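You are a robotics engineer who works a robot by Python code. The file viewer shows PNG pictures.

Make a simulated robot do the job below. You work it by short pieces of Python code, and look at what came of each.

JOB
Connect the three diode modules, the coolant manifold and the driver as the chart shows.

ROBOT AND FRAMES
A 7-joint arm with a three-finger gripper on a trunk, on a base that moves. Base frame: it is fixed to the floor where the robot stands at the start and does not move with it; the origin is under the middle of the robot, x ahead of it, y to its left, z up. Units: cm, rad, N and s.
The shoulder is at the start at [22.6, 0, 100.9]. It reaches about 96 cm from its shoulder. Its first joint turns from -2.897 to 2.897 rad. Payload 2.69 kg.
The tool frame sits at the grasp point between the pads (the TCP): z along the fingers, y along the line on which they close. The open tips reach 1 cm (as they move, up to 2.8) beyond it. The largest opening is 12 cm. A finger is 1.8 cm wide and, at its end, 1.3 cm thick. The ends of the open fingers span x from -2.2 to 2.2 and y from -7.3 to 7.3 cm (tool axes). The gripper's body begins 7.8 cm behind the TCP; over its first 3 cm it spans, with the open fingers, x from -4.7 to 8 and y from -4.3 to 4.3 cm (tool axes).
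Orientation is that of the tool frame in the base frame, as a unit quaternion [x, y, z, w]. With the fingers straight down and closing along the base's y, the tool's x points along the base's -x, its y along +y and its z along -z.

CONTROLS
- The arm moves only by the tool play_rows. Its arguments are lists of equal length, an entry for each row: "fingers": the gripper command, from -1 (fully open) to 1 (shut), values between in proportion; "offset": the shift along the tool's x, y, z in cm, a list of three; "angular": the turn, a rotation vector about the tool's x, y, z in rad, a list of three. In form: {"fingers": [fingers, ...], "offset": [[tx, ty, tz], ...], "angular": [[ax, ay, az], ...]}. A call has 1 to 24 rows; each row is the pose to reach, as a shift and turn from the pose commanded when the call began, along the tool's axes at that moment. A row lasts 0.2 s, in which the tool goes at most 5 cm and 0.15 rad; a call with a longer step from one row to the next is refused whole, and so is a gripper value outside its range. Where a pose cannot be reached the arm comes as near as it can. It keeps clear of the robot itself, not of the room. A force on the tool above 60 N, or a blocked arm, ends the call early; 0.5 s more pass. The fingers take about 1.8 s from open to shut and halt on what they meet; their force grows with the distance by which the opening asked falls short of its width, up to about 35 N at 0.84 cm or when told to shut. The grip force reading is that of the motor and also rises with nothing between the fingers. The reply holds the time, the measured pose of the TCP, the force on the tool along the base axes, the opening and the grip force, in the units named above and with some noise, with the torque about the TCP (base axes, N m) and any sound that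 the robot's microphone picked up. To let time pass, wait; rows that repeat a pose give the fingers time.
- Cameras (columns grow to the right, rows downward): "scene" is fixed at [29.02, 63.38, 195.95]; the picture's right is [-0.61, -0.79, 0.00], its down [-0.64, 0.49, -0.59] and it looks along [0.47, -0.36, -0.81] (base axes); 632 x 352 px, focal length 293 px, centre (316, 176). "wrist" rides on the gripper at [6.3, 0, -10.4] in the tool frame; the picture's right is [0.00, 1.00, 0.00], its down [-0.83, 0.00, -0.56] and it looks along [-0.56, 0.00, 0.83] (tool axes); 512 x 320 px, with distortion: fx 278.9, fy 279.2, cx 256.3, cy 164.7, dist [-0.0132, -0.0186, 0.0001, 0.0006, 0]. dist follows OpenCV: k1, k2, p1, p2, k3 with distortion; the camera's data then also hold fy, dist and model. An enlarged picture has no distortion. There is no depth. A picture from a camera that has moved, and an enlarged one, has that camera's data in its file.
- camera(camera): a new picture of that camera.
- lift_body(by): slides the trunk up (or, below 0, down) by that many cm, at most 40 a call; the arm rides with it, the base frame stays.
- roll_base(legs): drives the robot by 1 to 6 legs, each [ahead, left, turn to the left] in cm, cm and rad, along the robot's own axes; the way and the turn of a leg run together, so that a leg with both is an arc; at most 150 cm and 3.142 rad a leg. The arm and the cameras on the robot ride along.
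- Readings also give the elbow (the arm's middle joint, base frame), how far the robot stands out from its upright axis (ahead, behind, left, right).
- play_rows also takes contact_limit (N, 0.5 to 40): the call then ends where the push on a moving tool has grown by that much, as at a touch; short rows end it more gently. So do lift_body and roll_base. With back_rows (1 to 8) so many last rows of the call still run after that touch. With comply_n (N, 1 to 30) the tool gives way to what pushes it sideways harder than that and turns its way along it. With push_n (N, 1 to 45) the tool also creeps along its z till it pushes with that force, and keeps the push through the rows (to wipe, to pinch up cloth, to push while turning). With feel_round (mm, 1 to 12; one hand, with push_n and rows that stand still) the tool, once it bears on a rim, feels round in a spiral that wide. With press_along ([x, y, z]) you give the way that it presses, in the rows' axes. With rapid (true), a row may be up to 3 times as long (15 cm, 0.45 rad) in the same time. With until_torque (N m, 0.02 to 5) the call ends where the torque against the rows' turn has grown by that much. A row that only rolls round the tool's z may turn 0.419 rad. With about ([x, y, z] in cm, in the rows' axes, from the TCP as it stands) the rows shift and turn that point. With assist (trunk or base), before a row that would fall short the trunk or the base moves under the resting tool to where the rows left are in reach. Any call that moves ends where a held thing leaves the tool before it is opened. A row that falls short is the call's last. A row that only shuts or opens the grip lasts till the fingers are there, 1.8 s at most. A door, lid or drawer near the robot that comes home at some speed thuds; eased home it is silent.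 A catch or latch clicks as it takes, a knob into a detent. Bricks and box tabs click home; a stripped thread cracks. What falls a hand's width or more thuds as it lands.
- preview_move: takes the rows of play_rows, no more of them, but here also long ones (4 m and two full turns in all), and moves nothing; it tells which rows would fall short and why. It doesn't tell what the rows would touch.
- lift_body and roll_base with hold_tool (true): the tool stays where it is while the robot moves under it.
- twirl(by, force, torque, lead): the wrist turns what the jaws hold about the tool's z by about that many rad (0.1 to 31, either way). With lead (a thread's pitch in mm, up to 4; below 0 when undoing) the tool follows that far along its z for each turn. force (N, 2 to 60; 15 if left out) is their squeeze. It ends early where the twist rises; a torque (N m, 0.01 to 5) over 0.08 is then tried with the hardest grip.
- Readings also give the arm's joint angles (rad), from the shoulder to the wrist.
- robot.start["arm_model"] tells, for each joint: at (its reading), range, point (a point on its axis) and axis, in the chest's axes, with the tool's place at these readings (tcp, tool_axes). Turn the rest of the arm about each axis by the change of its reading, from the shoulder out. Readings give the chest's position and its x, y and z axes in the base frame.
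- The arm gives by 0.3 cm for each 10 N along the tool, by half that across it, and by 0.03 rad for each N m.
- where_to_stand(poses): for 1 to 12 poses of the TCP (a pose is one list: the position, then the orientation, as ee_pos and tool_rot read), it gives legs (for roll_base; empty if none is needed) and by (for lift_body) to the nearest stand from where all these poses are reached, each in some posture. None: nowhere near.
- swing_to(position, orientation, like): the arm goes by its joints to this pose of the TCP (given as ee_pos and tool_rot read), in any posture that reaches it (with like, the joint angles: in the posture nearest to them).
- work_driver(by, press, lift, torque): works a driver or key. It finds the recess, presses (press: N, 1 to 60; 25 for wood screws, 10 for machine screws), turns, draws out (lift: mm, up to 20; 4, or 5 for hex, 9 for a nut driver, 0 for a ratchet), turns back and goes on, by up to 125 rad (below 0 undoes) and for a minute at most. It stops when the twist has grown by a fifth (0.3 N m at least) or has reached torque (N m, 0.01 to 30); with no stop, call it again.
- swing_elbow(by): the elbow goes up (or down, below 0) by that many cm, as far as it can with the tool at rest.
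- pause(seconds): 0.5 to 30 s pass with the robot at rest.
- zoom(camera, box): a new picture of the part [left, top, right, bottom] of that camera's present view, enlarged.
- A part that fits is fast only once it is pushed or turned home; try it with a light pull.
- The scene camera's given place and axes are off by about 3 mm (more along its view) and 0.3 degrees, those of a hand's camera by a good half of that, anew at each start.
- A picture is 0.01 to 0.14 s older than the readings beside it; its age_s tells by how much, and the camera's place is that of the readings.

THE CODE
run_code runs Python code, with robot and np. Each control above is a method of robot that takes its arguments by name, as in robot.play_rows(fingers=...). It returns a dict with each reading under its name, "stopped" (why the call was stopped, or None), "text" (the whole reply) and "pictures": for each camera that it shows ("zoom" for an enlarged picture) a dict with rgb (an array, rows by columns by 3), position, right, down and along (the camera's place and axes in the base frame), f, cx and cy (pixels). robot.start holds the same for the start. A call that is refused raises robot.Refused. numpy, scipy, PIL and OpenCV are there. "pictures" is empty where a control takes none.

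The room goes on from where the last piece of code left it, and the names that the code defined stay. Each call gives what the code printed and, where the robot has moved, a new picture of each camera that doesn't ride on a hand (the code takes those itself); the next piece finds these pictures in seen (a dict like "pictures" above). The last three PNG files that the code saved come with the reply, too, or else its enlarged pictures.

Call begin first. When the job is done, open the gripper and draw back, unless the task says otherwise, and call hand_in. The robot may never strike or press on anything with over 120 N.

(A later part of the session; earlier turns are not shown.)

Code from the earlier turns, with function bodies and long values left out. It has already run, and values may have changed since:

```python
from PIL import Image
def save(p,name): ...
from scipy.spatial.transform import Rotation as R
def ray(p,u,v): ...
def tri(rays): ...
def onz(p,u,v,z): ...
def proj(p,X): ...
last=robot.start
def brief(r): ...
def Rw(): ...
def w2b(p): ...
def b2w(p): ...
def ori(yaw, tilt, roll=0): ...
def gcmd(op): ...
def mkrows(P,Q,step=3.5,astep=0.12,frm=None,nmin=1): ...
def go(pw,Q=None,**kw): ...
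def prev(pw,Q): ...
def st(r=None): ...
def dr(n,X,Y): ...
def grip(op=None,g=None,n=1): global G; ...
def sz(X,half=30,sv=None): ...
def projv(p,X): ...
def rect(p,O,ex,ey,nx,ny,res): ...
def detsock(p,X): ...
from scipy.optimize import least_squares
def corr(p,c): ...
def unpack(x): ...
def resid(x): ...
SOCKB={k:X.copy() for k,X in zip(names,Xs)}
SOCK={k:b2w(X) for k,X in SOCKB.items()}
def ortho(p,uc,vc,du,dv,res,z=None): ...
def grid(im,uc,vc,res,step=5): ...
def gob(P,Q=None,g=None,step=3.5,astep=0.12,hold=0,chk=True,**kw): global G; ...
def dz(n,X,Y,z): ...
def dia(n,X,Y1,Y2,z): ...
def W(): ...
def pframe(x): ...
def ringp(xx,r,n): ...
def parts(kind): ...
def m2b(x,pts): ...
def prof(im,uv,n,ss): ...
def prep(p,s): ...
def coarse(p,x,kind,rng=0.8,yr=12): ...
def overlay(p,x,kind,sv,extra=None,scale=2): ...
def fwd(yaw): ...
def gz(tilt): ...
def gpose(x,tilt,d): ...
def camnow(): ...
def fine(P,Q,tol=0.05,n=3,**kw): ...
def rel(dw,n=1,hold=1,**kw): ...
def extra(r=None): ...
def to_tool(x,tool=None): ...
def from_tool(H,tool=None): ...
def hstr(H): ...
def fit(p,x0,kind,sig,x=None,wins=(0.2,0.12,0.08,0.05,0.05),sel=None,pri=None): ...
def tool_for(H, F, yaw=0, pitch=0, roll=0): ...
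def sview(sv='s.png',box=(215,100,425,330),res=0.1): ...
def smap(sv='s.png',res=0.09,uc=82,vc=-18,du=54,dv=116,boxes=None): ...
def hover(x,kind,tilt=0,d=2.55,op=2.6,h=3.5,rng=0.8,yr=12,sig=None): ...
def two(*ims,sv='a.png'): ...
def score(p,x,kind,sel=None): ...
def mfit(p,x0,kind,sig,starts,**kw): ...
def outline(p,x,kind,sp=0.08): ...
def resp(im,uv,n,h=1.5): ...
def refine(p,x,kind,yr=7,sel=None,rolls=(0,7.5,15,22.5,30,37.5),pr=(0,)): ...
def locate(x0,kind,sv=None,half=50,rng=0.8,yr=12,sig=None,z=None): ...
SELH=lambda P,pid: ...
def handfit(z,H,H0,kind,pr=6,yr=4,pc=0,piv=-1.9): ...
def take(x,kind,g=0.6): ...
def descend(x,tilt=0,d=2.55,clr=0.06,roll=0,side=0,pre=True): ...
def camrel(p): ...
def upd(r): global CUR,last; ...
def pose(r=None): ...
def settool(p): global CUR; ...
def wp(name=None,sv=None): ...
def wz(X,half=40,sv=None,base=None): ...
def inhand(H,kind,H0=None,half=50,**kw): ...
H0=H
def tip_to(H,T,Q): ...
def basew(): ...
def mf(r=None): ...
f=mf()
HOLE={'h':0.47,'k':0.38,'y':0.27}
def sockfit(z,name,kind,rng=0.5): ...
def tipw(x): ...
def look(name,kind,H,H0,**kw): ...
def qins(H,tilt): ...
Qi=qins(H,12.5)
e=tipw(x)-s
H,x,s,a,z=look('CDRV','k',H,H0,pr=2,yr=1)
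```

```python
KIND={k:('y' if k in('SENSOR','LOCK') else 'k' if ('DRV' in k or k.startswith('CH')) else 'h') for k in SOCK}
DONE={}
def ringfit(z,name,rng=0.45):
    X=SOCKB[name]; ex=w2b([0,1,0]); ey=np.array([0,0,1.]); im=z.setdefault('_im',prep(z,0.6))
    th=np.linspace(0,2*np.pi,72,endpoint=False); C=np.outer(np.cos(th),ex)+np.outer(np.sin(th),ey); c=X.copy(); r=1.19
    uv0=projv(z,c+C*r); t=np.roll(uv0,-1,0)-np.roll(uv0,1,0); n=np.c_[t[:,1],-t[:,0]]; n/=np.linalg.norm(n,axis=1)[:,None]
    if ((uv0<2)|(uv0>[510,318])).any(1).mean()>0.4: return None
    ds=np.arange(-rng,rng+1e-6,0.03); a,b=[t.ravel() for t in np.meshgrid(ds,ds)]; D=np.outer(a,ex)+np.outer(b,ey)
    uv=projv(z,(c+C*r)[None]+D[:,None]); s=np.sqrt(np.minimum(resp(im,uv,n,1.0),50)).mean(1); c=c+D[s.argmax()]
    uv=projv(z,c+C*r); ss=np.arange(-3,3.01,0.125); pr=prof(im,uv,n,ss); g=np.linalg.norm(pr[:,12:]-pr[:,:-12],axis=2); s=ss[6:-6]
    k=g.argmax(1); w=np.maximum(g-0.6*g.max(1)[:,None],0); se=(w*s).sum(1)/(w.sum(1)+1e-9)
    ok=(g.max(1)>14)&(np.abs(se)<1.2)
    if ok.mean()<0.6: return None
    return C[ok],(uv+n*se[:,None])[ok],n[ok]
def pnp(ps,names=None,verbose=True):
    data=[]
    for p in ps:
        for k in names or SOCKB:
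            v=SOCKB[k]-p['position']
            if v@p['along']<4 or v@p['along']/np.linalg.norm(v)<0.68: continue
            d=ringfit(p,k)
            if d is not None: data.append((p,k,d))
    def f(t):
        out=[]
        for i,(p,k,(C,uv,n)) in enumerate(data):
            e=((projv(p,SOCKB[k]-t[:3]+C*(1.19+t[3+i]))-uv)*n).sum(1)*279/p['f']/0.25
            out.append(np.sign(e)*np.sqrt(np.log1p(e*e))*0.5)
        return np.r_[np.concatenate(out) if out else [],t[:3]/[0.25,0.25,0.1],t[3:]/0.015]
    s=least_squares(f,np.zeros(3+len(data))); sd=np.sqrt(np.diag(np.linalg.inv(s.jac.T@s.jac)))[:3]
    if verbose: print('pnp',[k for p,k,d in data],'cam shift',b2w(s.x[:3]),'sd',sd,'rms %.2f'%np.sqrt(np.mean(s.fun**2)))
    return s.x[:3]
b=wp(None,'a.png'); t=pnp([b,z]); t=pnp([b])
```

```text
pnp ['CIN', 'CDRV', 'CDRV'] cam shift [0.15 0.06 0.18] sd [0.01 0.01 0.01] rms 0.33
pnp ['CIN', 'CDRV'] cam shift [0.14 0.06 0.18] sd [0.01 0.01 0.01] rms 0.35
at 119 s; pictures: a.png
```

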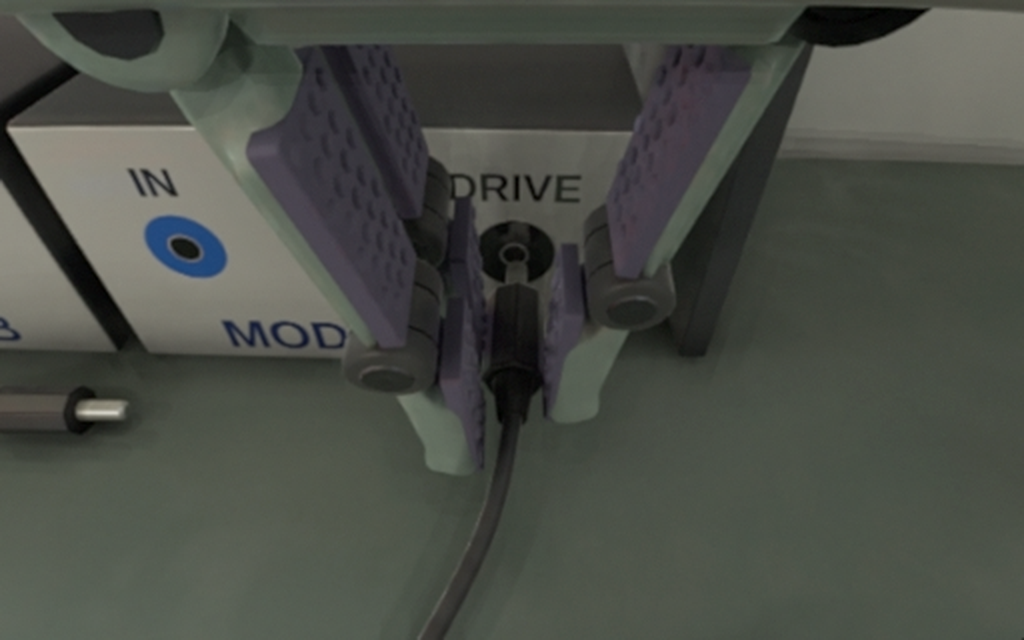

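```python
t=pnp([b,z],verbose=False); e=tipw(x)+b2w(t)-SOCK['CDRV']; print(e)
u0=W()[0]+(-e[0])
rel([0.25,-e[1],-e[2]],n=2,hold=1)
for i in range(4):
    r=rel([0.4,0,0],n=4,hold=2,contact_limit=6); print('depth %.2f'%(W()[0]-u0),W(),mf()); extra()
    if r['stopped']: break
H,x,s,a,z=look('CDRV','k',H,H0,pr=2,yr=1)
Image.fromarray(a).resize((1024,640),Image.LANCZOS).save('a.png')
```

```text
[-0.5  -0.07 -0.08]
depth 0.18 [ 99.8  -41.09  91.67] [-3.82  0.79  1.7 ]
  >> mean force: [-3.85, -0.65, 1.7]
depth 0.52 [100.14 -41.19  91.63] [-4.73  0.36  2.25]
  >> mean force: [-4.54, -1.37, 2.25]
depth 0.76 [100.38 -41.07  91.72] [-8.46  0.19  2.26]
  >> mean force: [-7.96, -2.88, 2.26]
STOP: stopped in row 5: the force on the tool changed by as much as was asked; the commanded pose now lies on the row's line, as far along as the tool got
depth 1.21 [100.83 -41.09  91.7 ] [-3.63 -0.52  3.3 ]
  >> stopped in row 5: the force on the tool changed by as much as was asked; the commanded pose now lies on the row's line, as far along as the tool got
hand F_tool [-2.42 -0.11  2.45] pitch 12.3 yaw -1.4 tip [-3.89 -0.15  2.77] q 0.87 s 6.10 shift [-0.03 -0.02  1.    0.    0.  ]
sock [104.12 -41.16  89.8 ] d [ 0.   -0.03 -0.08] sq 7.9 tip [105.02 -41.18  89.81] err [ 0.89 -0.02  0.01] yaw -0.0 pitch 0.3
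at 125 s; pictures: scene, a.png
```

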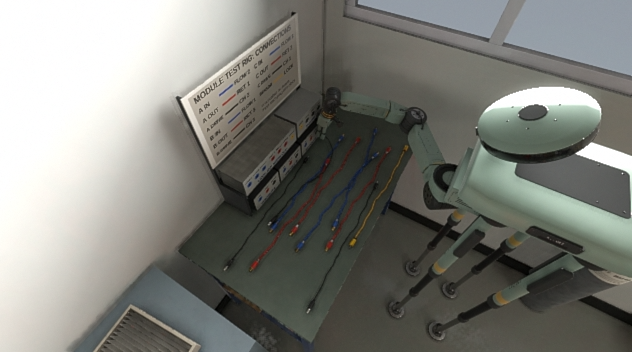

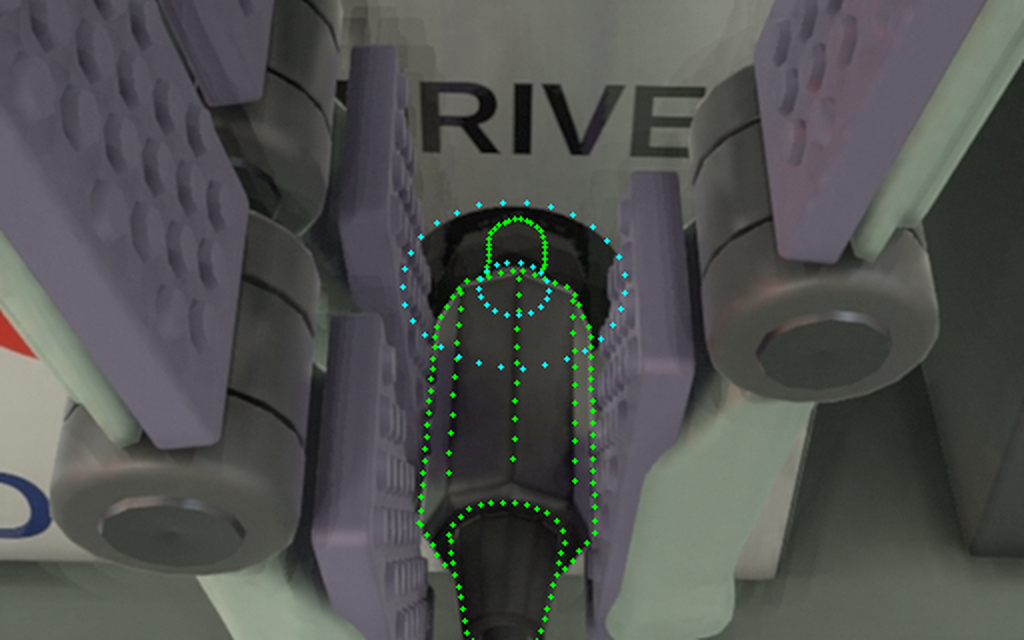

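```python
def sounds(r=None):
    r=r or last
    return [l for l in r['text'].split('\n') if any(w in l.lower() for w in ('sound','click','thud','heard','crack'))]
for i in range(5):
    r=rel([0.2,0,0],n=2,hold=3); print('depth %.2f'%(W()[0]-u0),W(),mf(),r['wrist_torque'],sounds())
    if sounds() or mf()[0]<-20: break
extra()
z=wz(SOCKB['CDRV'],50,'a.png'); sz(SOCKB['CDRV']+[0,0,5],20,'b.png');
```

```text
depth 1.21 [100.83 -41.09  91.71] [-7.22  0.15  2.49] [-0.01, 0.04, 0.04] []
depth 1.12 [100.74 -41.1   91.82] [-12.75   0.42   1.86] [-0.07, 0.14, 0.04] []
depth 1.34 [100.97 -41.11  91.79] [-10.35  -0.08   2.19] [-0.08, 0.15, 0.01] ['heard: snap']
  >> mean force: [-9.62, -3.82, 2.19]
  >> heard: snap
at 129 s; pictures: scene, a.png, b.png
```

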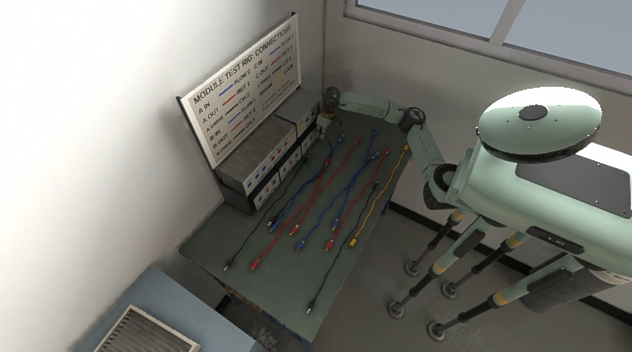

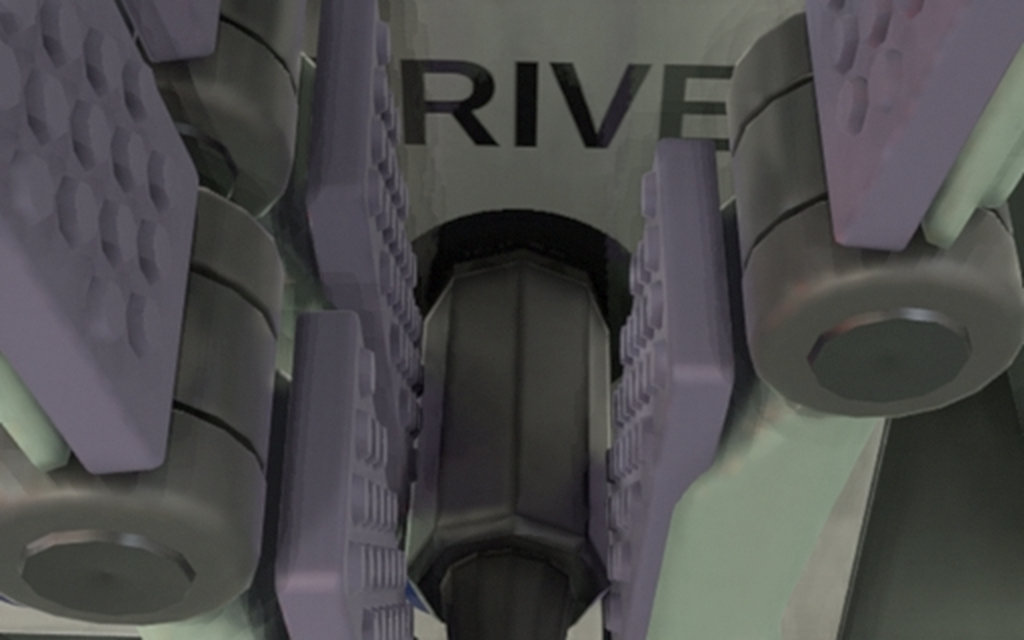

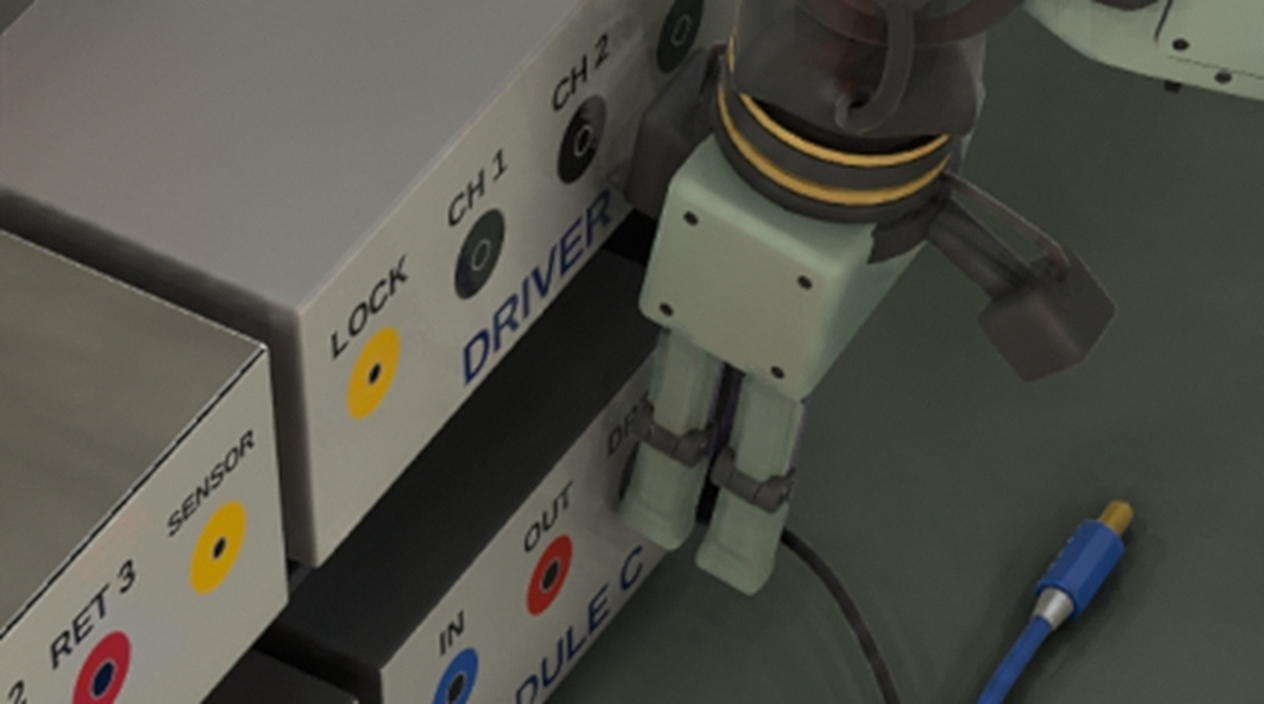

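```python
r=rel([0.15,0,0],n=2,hold=3); print('depth %.2f'%(W()[0]-u0),mf(),sounds())
for i in range(5):
    r=rel([-0.15,0,0],n=1,hold=3); print('depth %.2f'%(W()[0]-u0),mf(),sounds())
    if mf()[0]>2.5: break
r=rel([0.15,0,0],n=1,hold=3); print('depth %.2f'%(W()[0]-u0),mf(),sounds())
grip(2.6,n=4); st(); print(sounds())
rel([-0.8,0,1.5],n=3); rel([-2,0,3],n=3)
def seat(name,sv=None):
    b=wp(); t=pnp([b],verbose=False)
    z=wz(SOCKB[name]+w2b([-1.5,0,0]),50); z=dict(z); z['position']=z['position']+t
    x0=np.r_[SOCK[name],0,0,0]; best=None; im=prep(z,0.8); kind=KIND[name]; sel=lambda P,pid:(pid>0)&(P[:,0]>-3.6)
    for r in np.arange(0,45,7.5):
        P,n,pid,sc=outline(z,x0+[0,0,0,0,0,r],kind); m=sel(P,pid); P,n,pid=P[m],n[m],pid[m]
        for du in np.arange(-1.0,0.3,0.03):
            for dy in np.arange(-3,3.1,1):
                y=x0+[du,0,0,dy,0,r]; s=np.sqrt(np.minimum(resp(im,projv(z,m2b(y,P)),n),30)).mean()
                if best is None or s>best[0]: best=(s,y)
    x,q=fit(z,best[1],kind,[0.2,0.02,0.01,2,1,5],wins=(0.05,0.03),sel=sel)
    print('seat',name,'gap %.2f'%(SOCK[name][0]-x[0]),x[3:],'q %.2f'%q)
    return overlay(z,x,kind,sv,scale=1)
a=seat('CDRV','a.png'); smap('b.png');
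```

```text
depth 1.40 [-11.58  -0.43   1.9 ] []
depth 1.39 [-7.33  0.1   1.73] []
depth 1.39 [-3.09 -0.68  2.03] []
depth 1.37 [ 1.14 -1.07  2.36] []
depth 1.36 [ 7.33 -0.27  2.38] []
depth 1.36 [ 4.86 -0.55  2.77] []
t 135.9 w [100.99 -41.12  91.7 ] yaw 1.4 tilt 12.4 roll -0.2 Fw [0.33 0.84 0.4 ] open 2.67 gf 0.1 q [ 0.98  1.65 -1.37  1.42 -1.61  1.58 -2.72] elb [ 63. -54. 107.]
[]
seat CDRV gap 0.12 [-0.2  -0.51  1.83] q 0.91
at 138 s; pictures: scene, a.png, b.png
```

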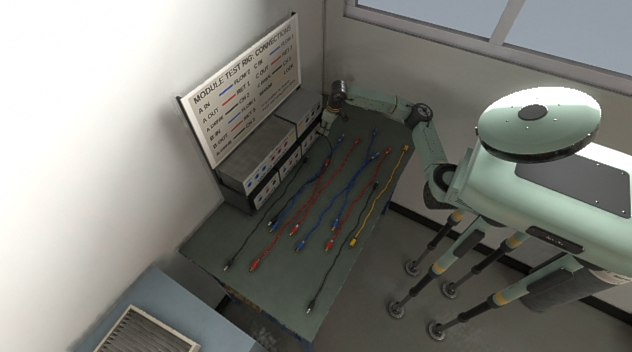

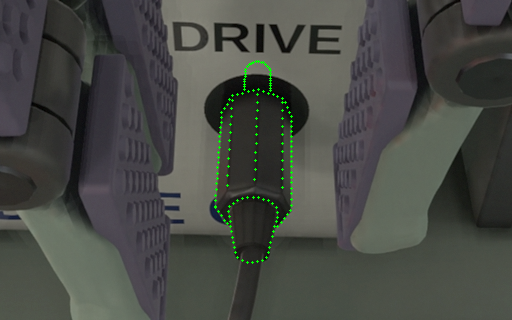

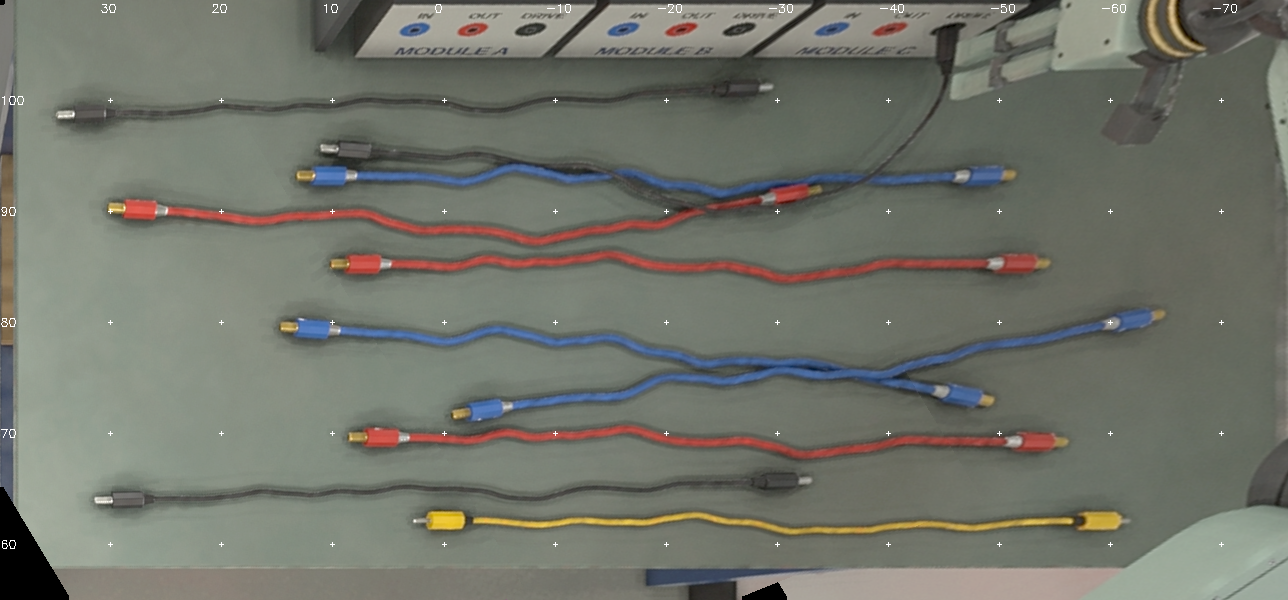

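```python
DONE['CDRV']='K2'
go([95,-36,99],ori(-20,5),g=gcmd(2.4))
go([96,-25,96],ori(-90,0,10),hold=2); st()
x,q,z=locate([100.9,-27.5,85.8,-88,0,0],'k'); a=overlay(z,x,'k',None,scale=1)
Q=ori(x[3],0,10)
P=x[:3]-2.2*fwd(x[3])-b2w(Q.apply([0,0,2.33])); print(P)
go(P+[-0.6,0,2.5],Q,step=1,contact_limit=4); st()
x,q,z=locate(x,'k'); two(a,overlay(z,x,'k',None,scale=1)); wp(None,'b.png');
```

```text
t 142.1 w [ 96.04 -25.1   95.99] yaw -90.2 tilt 0.0 roll 9.9 Fw [-0.24  0.2   0.8 ] open 2.37 gf 0.0 q [ 0.85  1.87 -1.45  1.64 -1.39  1.55 -0.74] elb [ 65. -49. 115.]
plug [101.62 -27.21  85.8  -68.4    0.02  29.27] q 0.43 s 3.94
[100.43 -25.31  88.09]
t 145.2 w [ 99.77 -25.2   90.54] yaw -68.4 tilt -0.1 roll 10.3 Fw [-0.19  0.07  0.2 ] open 2.37 gf 0.1 q [ 0.8   1.76 -1.5   1.53 -1.45  1.48 -1.2 ] elb [ 68. -48. 110.]
plug [100.85 -27.18  85.8  -87.5    0.32   0.38] q 0.82 s 5.11
at 145 s; pictures: scene, a.png, b.png
```

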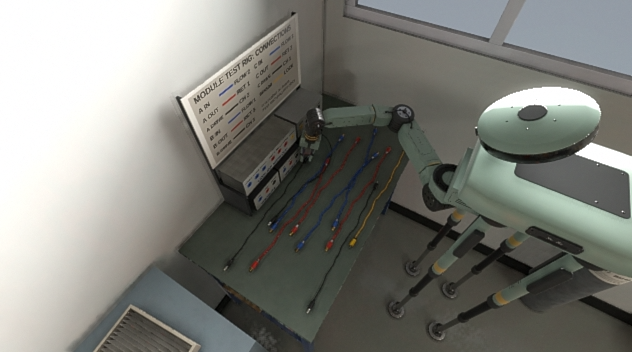

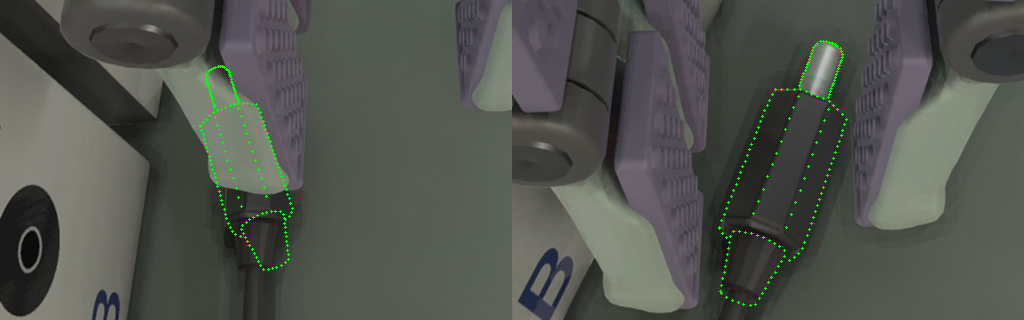

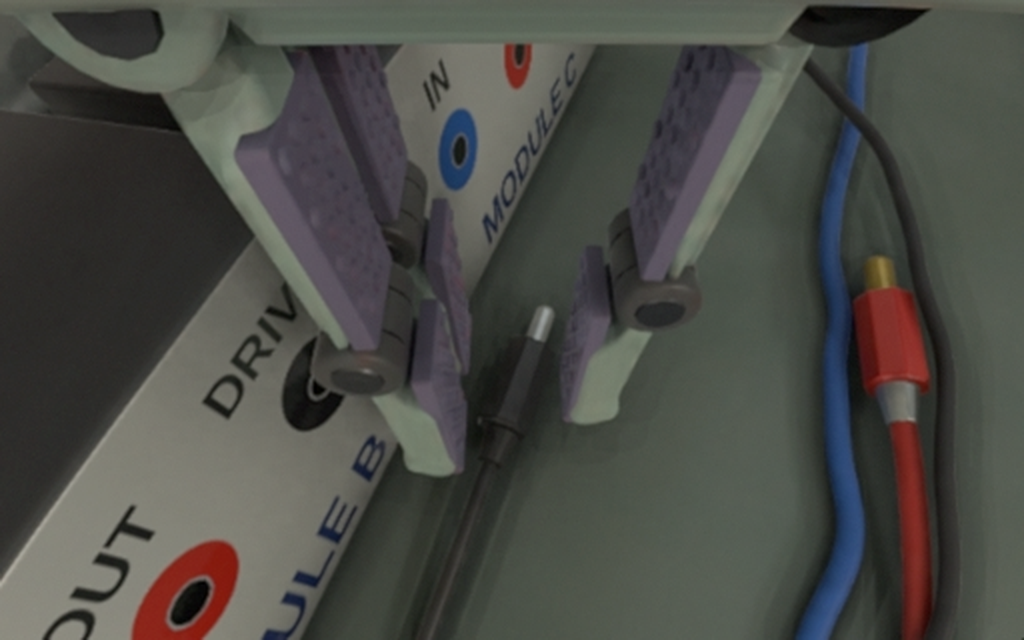

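```python
Q=ori(x[3],0,10)
P=x[:3]-2.2*fwd(x[3])-b2w(Q.apply([0,0,2.44])); print(P)
go(P+[-0.35,0,2.3],Q,step=0.5,astep=0.06,contact_limit=4); st()
wp(None,'a.png')
go(P+[0,0,0.2],Q,step=0.3,contact_limit=4); st()
go(P+[0,0,0.0],Q,step=0.2,hold=2,chk=False); st()
z=wz(w2b(x[:3]),60,'b.png')
```

```text
[100.33 -25.    88.2 ]
t 146.9 w [100.04 -25.15  90.61] yaw -87.5 tilt -0.1 roll 10.0 Fw [ 0.09 -0.04  0.1 ] open 2.37 gf 0.1 q [ 0.77  1.79 -1.53  1.53 -1.47  1.49 -0.85] elb [ 67. -48. 111.]
t 148.9 w [100.22 -24.9   88.43] yaw -87.4 tilt -0.1 roll 9.8 Fw [-0.05 -0.95  0.8 ] open 2.37 gf 0.1 q [ 0.76  1.76 -1.56  1.53 -1.49  1.46 -0.84] elb [ 68. -48. 110.]
t 149.7 w [100.47 -24.93  88.15] yaw -87.4 tilt 0.3 roll 10.2 Fw [-0.19  0.07  0.1 ] open 2.37 gf 0.1 q [ 0.76  1.76 -1.57  1.53 -1.5   1.46 -0.84] elb [ 68. -48. 110.]
at 150 s; pictures: scene, a.png, b.png
```

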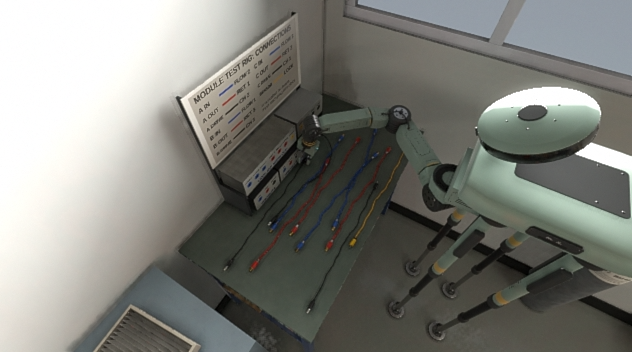

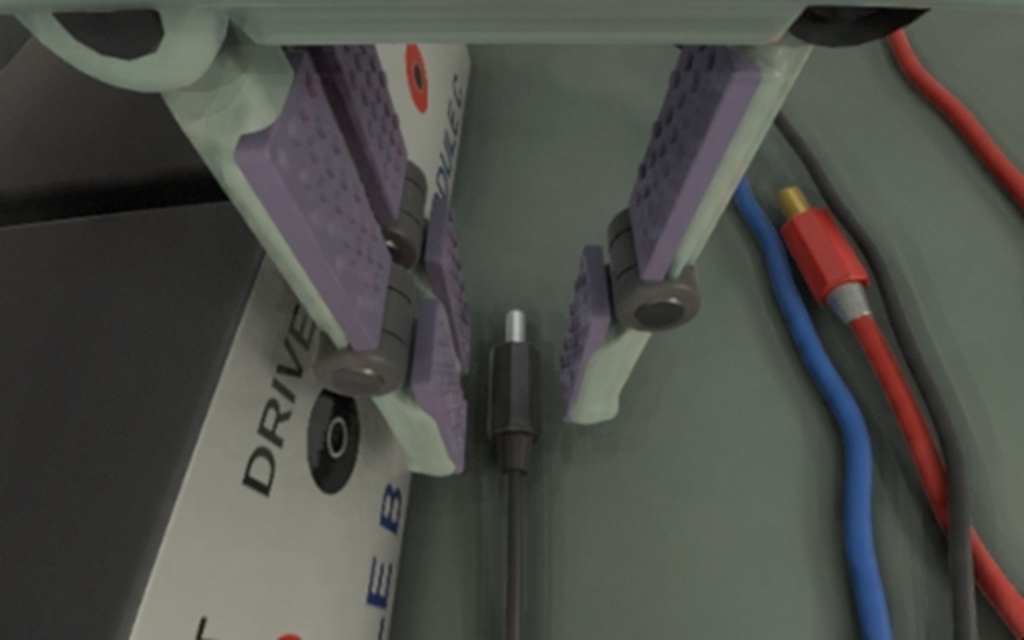

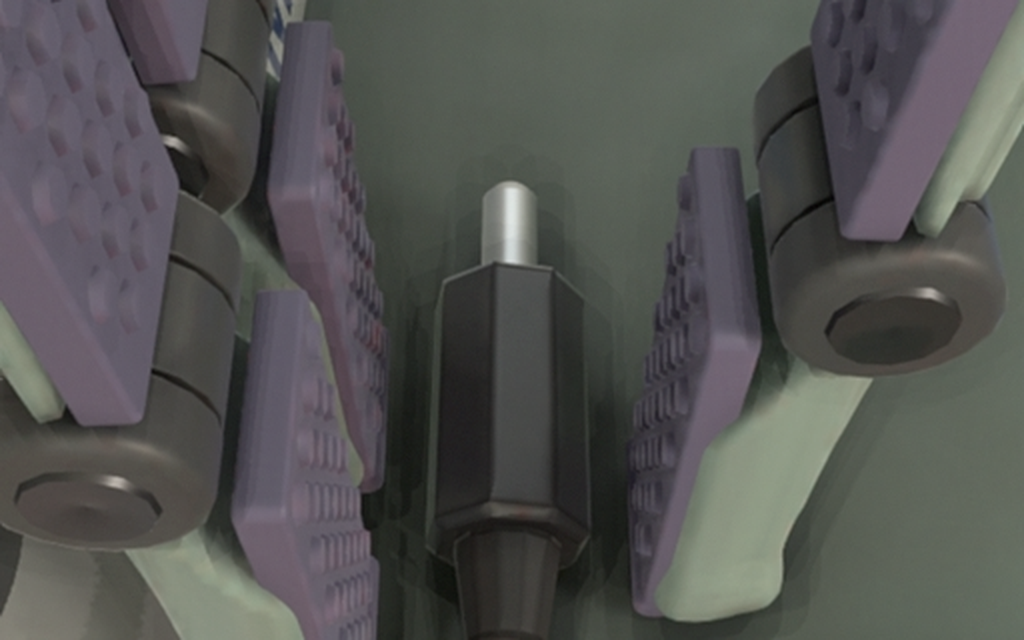

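```python
grip(1.1,n=4); st()
rel([0,0,0.15]); rel([-2.7,-0.3,0],n=6); rel([0,0,-0.12]); grip(2.5,n=3); rel([0,0,2.5],n=3)
x,q,z=hover(x+[-2.7,-0.3,0,0,0,0],'k',op=2.5,d=2.65); a=overlay(z,x,'k',None,scale=1)
assert q>0.7
def descend(x,tilt=0,d=2.65,clr=0.04,roll=0,side=0,pre=True):
    P=gpose(x,tilt,d); Q=ori(x[3],tilt,roll); s=side*fwd(x[3]+90)
    if pre:
        go(P+s+[0,0,1.9],Q,step=0.8,astep=0.08,hold=2); wp()
    go(P+s+[0,0,0.3],Q,step=0.3,contact_limit=4); wp()
    go(P+s+[0,0,clr],Q,step=0.2,hold=2,chk=False)
    if side: wp(); go(P+[0,0,clr],Q,step=0.2,hold=2,chk=False)
    st(); return P
def take(x,kind,g=0.6):
    z=wz(m2b(x,np.array([-1.0,0,0])),50); x,q,z=locate(x,kind,z=z,rng=0.32,yr=3)
    H=to_tool(x); print('before',hstr(H)); H=(H[0]*[1,0,1]+[0,-0.07,0],H[1])
    grip(g,n=4); st()
    return inhand(H,kind,pr=1,yr=4)
descend(x)
H,x,z=take(x,'k'); H0=H; two(a,overlay(z,x,'k',None,scale=1))
```

```text
t 151.1 w [100.47 -24.93  88.14] yaw -87.4 tilt 0.3 roll 10.2 Fw [-0.39  0.37 -0.7 ] open 1.55 gf 13.5 q [ 0.76  1.76 -1.57  1.53 -1.5   1.46 -0.84] elb [ 68. -48. 110.]
plug [ 98.43 -27.58  85.8  -89.56   0.64  24.61] q 0.88 s 5.68
t 159.9 w [ 98.39 -24.75  87.99] yaw -89.4 tilt -0.1 roll -0.1 Fw [-0.71  0.38 -0.4 ] open 2.49 gf 0.1 q [ 0.71  1.76 -1.58  1.44 -1.38  1.59 -0.85] elb [ 69. -46. 111.]
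plug [ 98.44 -27.46  85.8  -89.43   0.52  19.88] q 0.87 s 5.63
before F_tool [-2.67  0.02  2.11] pitch 0.5 yaw -0.0 tip [-4.17  0.02  2.12]
t 161.5 w [ 98.55 -24.69  87.82] yaw -89.4 tilt -0.1 roll -0.1 Fw [-0.03 -0.63  0.7 ] open 1.47 gf 28.9 q [ 0.7   1.76 -1.58  1.43 -1.38  1.59 -0.85] elb [ 69. -46. 110.]
hand F_tool [-2.73 -0.08  2.11] pitch 0.5 yaw -0.6 tip [-4.23 -0.1   2.12] q 0.89 s 5.97 shift [-0.06  0.02  0.   -1.    0.  ]
at 162 s; pictures: scene, a.png
```

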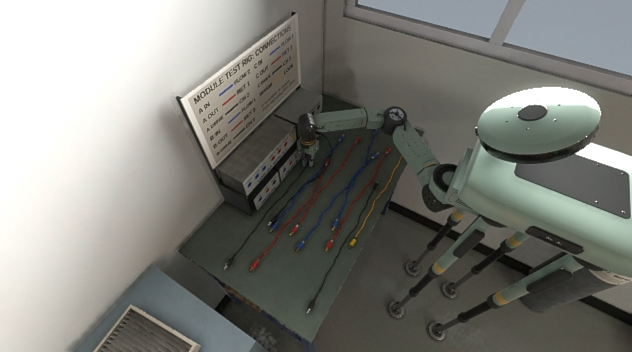

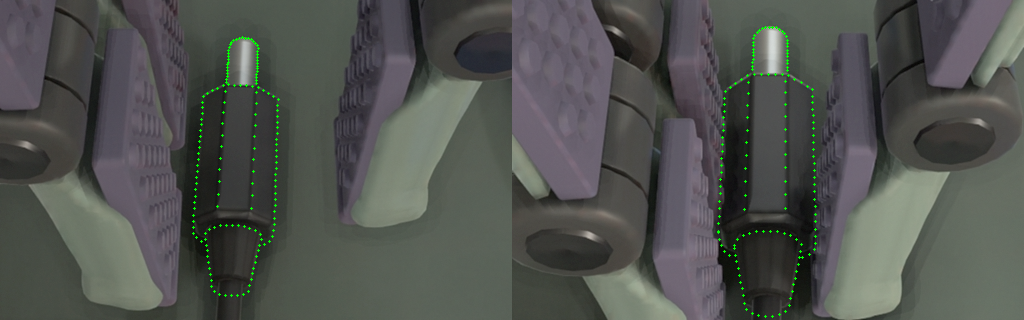

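```python
def hp(H): 
    a=H[1].apply([1,0,0]); return np.degrees(np.arctan2(a[2],-a[0]))
def carry(P,Q,step=1.2,astep=0.06,lim=None,**kw):
    r=go(P,Q,step=step,astep=astep,**({'contact_limit':lim} if lim else {}),**kw)
    return r
def pivot(v,kind,H,H0,target=13.0):
    Q=ori(0,13)
    carry(tip_to(H,[102.6,v,98.3],Q),Q,hold=1)
    H,x,z=inhand(H,kind,H0,pr=3,yr=3)
    go(tip_to(H,[105.1,v,98.35],Q),Q,step=0.4,contact_limit=4)
    for i in range(9):
        need=target+3-hp(H); dz=float(np.clip(need/57.3*3.5+0.03,0.12,0.35))
        rel([0,0,dz],n=2,hold=3); f=mf()
        z=wz(m2b(from_tool(H),np.array([-1.0,0,0])),50); H,x=handfit(z,H,H0,kind,pr=4,pc=3,yr=1)
        print('   F',f,'tip',tipw(x))
        if f[2]<-9 or hp(H)>target+2.3 or tipw(x)[2]>99.3: break
    a=overlay(z,x,kind,None,scale=1)
    rel([0,0,-0.4],n=2); rel([-2.5,0,-0.3],n=3)
    H,x,z=inhand(H,kind,H0,pr=4,pc=-2,yr=1)
    return H,np.hstack([a[:,128:384],overlay(z,x,kind,None,scale=1)[:,128:384]])
rel([0,0,2],n=3)
carry([96,-24,92],ori(-45,6)); carry([96,-23,96],ori(0,13)); st()
H,a=pivot(-23,'k',H,H0); two(a)
```

```text
t 169.0 w [ 96.05 -23.    95.98] yaw -0.2 tilt 13.0 roll 0.0 Fw [-0.54 -0.01 -0.4 ] open 1.47 gf 29.1 q [ 0.83  1.82 -1.39  1.69 -1.48  1.57 -2.24] elb [ 66. -49. 113.]
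hand F_tool [-2.8  -0.1   2.15] pitch 1.8 yaw -1.3 tip [-4.29 -0.13  2.2 ] q 0.90 s 6.28 shift [-0.06  0.    2.   -1.    0.  ]
hand F_tool [-2.79 -0.1   2.15] pitch 1.8 yaw -1.2 tip [-4.29 -0.13  2.2 ] q 0.95 s 6.43 shift [0. 0. 0. 0. 0.]
   F [ 0.04  0.03 -0.18] tip [104.99 -22.85  98.77]
hand F_tool [-2.82 -0.11  2.28] pitch 5.7 yaw -1.2 tip [-4.31 -0.14  2.43] q 0.90 s 6.22 shift [-0.03  0.    4.    0.    0.  ]
   F [-0.03 -0.12 -0.82] tip [105.22 -22.88  98.86]
hand F_tool [-2.8  -0.11  2.41] pitch 9.5 yaw -1.3 tip [-4.27 -0.15  2.66] q 0.95 s 6.19 shift [0. 0. 4. 0. 0.]
   F [-2.1   0.31 -5.03] tip [105.17 -22.84  98.86]
hand F_tool [-2.77 -0.12  2.56] pitch 14.2 yaw -1.5 tip [-4.23 -0.16  2.93] q 0.93 s 6.19 shift [ 0.   -0.02  5.    0.    0.  ]
   F [-2.42  0.33 -5.69] tip [105.21 -23.07  98.89]
hand F_tool [-2.78 -0.12  2.73] pitch 19.8 yaw -1.8 tip [-4.19 -0.17  3.24] q 0.94 s 5.96 shift [-0.06  0.    6.    0.    0.  ]
   F [-0.75  0.55 -3.52] tip [105.21 -22.85  98.77]
hand F_tool [-2.75 -0.12  2.53] pitch 13.4 yaw -1.7 tip [-4.21 -0.16  2.88] q 0.89 s 6.24 shift [ 0.09  0.   -6.    0.    0.  ]
at 179 s; pictures: scene, a.png
```

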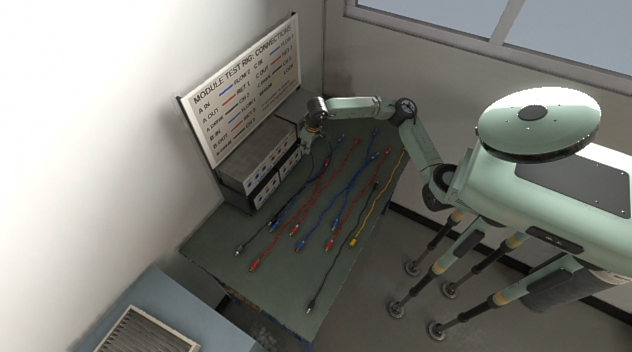

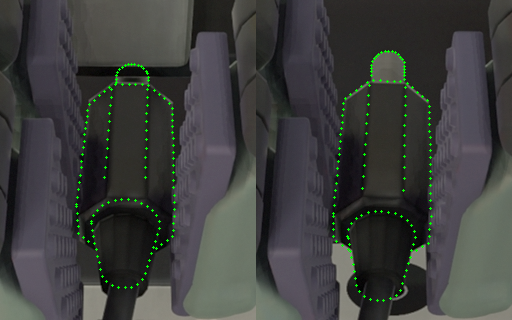

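```python
def measure(name,kind,H,H0,**kw):
    b=wp(); z=wz(m2b(from_tool(H),np.array([0.3,0,0])),60)
    H,x=handfit(z,H,H0,kind,**kw)
    t=pnp([b,z],names=[k for k in SOCKB if k not in DONE])
    z2=dict(z); z2['position']=z['position']+t; s,sq,pts=sockfit(z2,name,kind,rng=0.3)
    e=tipw(x)+b2w(t)-s
    print('  sock d',s-SOCK[name],'sq %.1f'%sq,'err',e,'yaw %.1f pitch %.1f'%(x[3],x[4]))
    return H,x,e,overlay(z,x,kind,None,extra=pts-t,scale=1)
def lineup(name,kind,H,H0,tilt,gap=1.5):
    Q=qins(H,tilt)
    carry(tip_to(H,SOCK[name]+[-gap-0.3,0,0],Q),Q,hold=2)
    H,x,e,a=measure(name,kind,H,H0,pr=2,yr=2)
    rel(np.array([-0.7,0,0])-e,n=3,hold=2)
    H,x,e,b=measure(name,kind,H,H0,pr=1,yr=1); st()
    return H,e,np.hstack([a[:,100:412],b[:,100:412]])
def push(e,fmax=24):
    u0=W()[0]-e[0]
    rel([-e[0]-0.25,-e[1],-e[2]],n=2,hold=2)
    for i in range(16):
        d=W()[0]-u0
        r=rel([0.3 if d<0.9 else 0.2,0,0],n=2,hold=3); f=mf(); d=W()[0]-u0
        print('  depth %.2f'%d,f,sounds())
        if any('snap' in s or 'click' in s for s in sounds()): return True
        if f[0]<-fmax or (d<0.35 and f[0]<-9) or r['stopped'] or d>1.9: return False
    return False
def finish(name,lead,op=2.6,pull=True):
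    r=rel([0.15,0,0],n=2,hold=3); print('  home',W(),mf(),sounds()); w0=W()
    for i in range(7):
        r=rel([-0.15,0,0],n=1,hold=3)
        if mf()[0]>(1.5 if pull else -2): break
    print('  pull',W()-w0,mf(),sounds())
    grip(op,n=4); 
    if sounds(): print(sounds())
    DONE[name]=lead
    rel([-0.5,0,1.6],n=3); rel([-2.2,0,3],n=3)
    return seat(name)
H,e,a=lineup('BDRV','k',H,H0,12.5); two(a)
```

```text
hand F_tool [-2.74 -0.1   2.53] pitch 13.3 yaw -1.9 tip [-4.2  -0.15  2.87] q 0.73 s 6.24 shift [0. 0. 0. 0. 0.]
pnp ['BIN', 'BDRV', 'CIN', 'COUT', 'BDRV'] cam shift [0.05 0.09 0.  ] sd [0.01 0.   0.01] rms 0.35
  sock d [0.   0.   0.05] sq 11.8 err [-1.83  0.01  0.19] yaw -0.7 pitch 0.8
hand F_tool [-2.74 -0.11  2.53] pitch 13.4 yaw -2.0 tip [-4.2  -0.16  2.88] q 0.77 s 6.63 shift [ 0.   -0.02  1.    0.    0.  ]
pnp ['BIN', 'BDRV', 'CIN', 'COUT', 'BDRV'] cam shift [-0.06 -0.08 -0.05] sd [0.01 0.   0.  ] rms 0.31
  sock d [0.   0.01 0.05] sq 11.8 err [-0.73  0.02  0.04] yaw -0.8 pitch 0.8
t 182.6 w [ 98.68 -22.99  91.92] yaw 1.2 tilt 12.5 roll -0.2 Fw [ 0.56 -0.22 -0.4 ] open 1.47 gf 29.0 q [ 0.78  1.77 -1.47  1.62 -1.53  1.52 -2.3 ] elb [ 68. -48. 111.]
at 183 s; pictures: scene, a.png
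```

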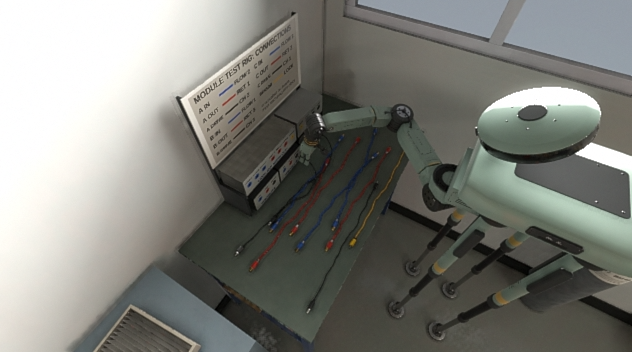

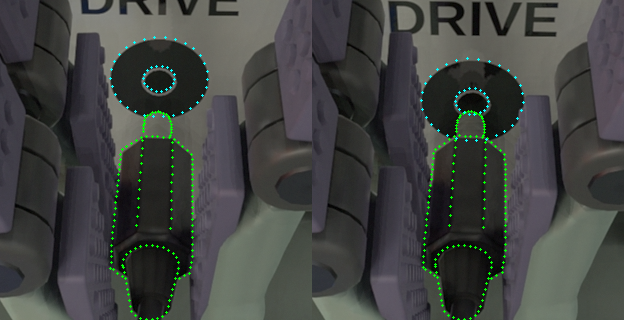

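```python
ok=push(e-[0,0,0.05])
if ok:
    a=finish('BDRV','K1'); two(a)
    go([90,-40,104],ori(-30,10)); smap('b.png')
else: wz(SOCKB['BDRV'],50,'a.png')
```

```text
depth -0.03 [-1.1   0.28  0.89] []
  depth 0.20 [-3.95  1.12  1.94] []
  depth 0.60 [-3.57  1.07  1.66] []
  depth 0.50 [-7.23  1.45  2.13] []
  depth 0.83 [-11.91  -0.18   1.94] []
  depth 1.25 [-8.27 -0.62  1.7 ] ['heard: snap']
  home [100.71 -23.16  91.94] [-14.77  -0.12   1.94] []
  pull [-0.04 -0.01 -0.07] [2.19 1.33 1.8 ] []
seat BDRV gap 0.06 [-0.09 -0.09 22.  ] q 0.82
at 200 s; pictures: scene, a.png, b.png
```

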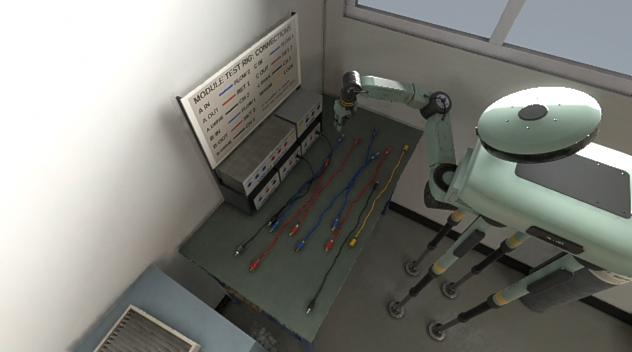

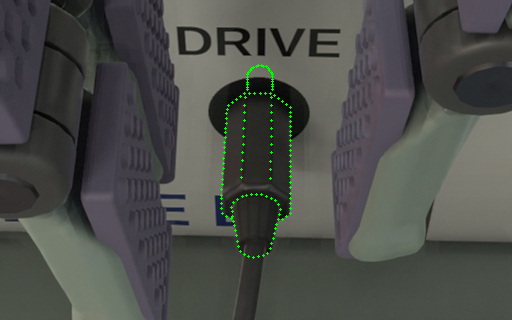

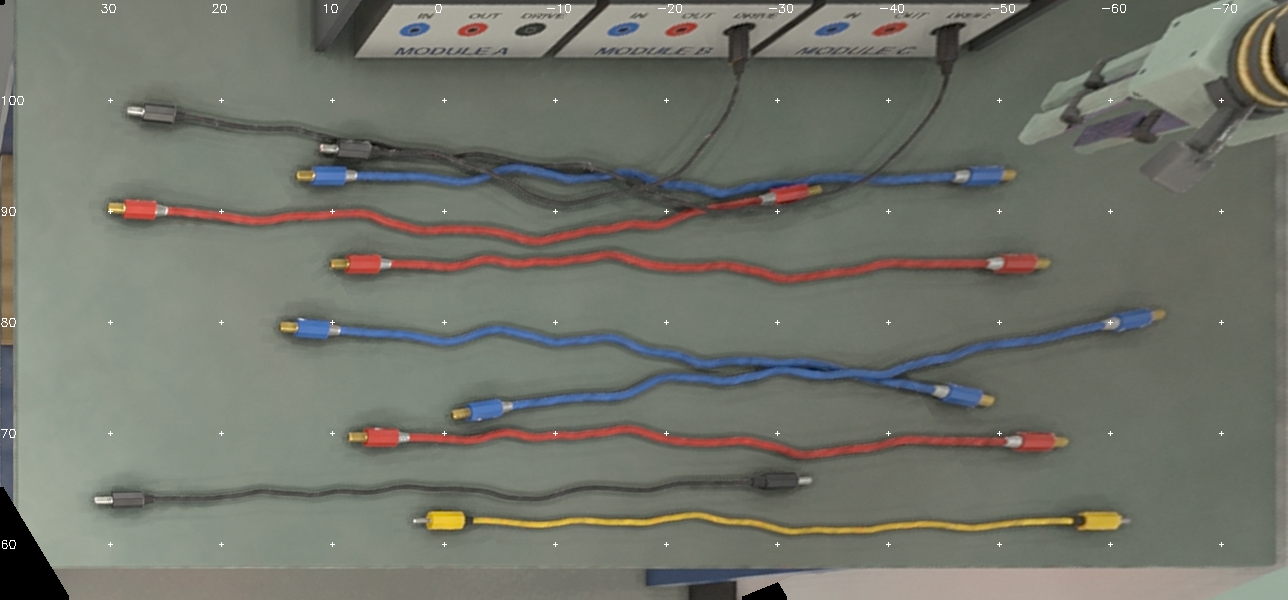

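```python
def pick(x0,kind,op=2.6,side=0,d=2.65,h=3.5,qmin=0.7,rng=0.96,yr=15):
    x,q,z=hover(x0,kind,op=max(op,3.2),d=d,h=h,rng=rng,yr=yr); a=overlay(z,x,kind,None,scale=1)
    if q<qmin:
        two(a); raise RuntimeError('poor fit')
    grip(op,n=2)
    descend(x,d=d,side=side)
    H,x,z=take(x,kind); 
    return H,np.hstack([a,overlay(z,x,kind,None,scale=1)])
go([92,-45,98],ori(-90,0))
H,a=pick([92.9,-48.9,85.8,-90,0,0],'h'); H0=H; two(a)
rel([0,0,2],n=3)
carry([82,-42,91.5],ori(-90,0)); st()
smap('b.png');
```

```text
plug [ 92.91 -48.8   85.8  -88.41   1.39   1.89] q 0.91 s 6.27
t 207.6 w [ 92.75 -45.99  87.83] yaw -88.4 tilt -0.2 roll 0.3 Fw [-0.58  0.44 -0.2 ] open 2.56 gf 0.0 q [ 1.14  1.75 -1.56  1.52 -1.39  1.58 -1.22] elb [ 58. -56. 110.]
plug [ 92.88 -48.94  85.8  -88.57   1.05   1.25] q 0.97 s 6.44
before F_tool [-2.86 -0.02  2.08] pitch 0.9 yaw -0.2 tip [-4.36 -0.02  2.1 ]
t 209.2 w [ 92.75 -46.03  87.83] yaw -88.8 tilt 0.1 roll -0.1 Fw [ 0.36 -1.    1.2 ] open 1.61 gf 30.6 q [ 1.13  1.76 -1.56  1.52 -1.39  1.59 -1.21] elb [ 58. -56. 110.]
hand F_tool [-2.85 -0.07  2.09] pitch 1.2 yaw -0.4 tip [-4.35 -0.08  2.12] q 0.99 s 6.50 shift [0. 0. 0. 0. 0.]
t 212.5 w [ 81.84 -42.06  91.44] yaw -89.7 tilt -0.0 roll 0.3 Fw [-0.85  0.01 -0.7 ] open 1.61 gf 31.3 q [ 1.38  1.82 -1.44  1.95 -1.29  1.6  -0.99] elb [ 50. -59. 113.]
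at 212 s; pictures: scene, a.png, b.png
```

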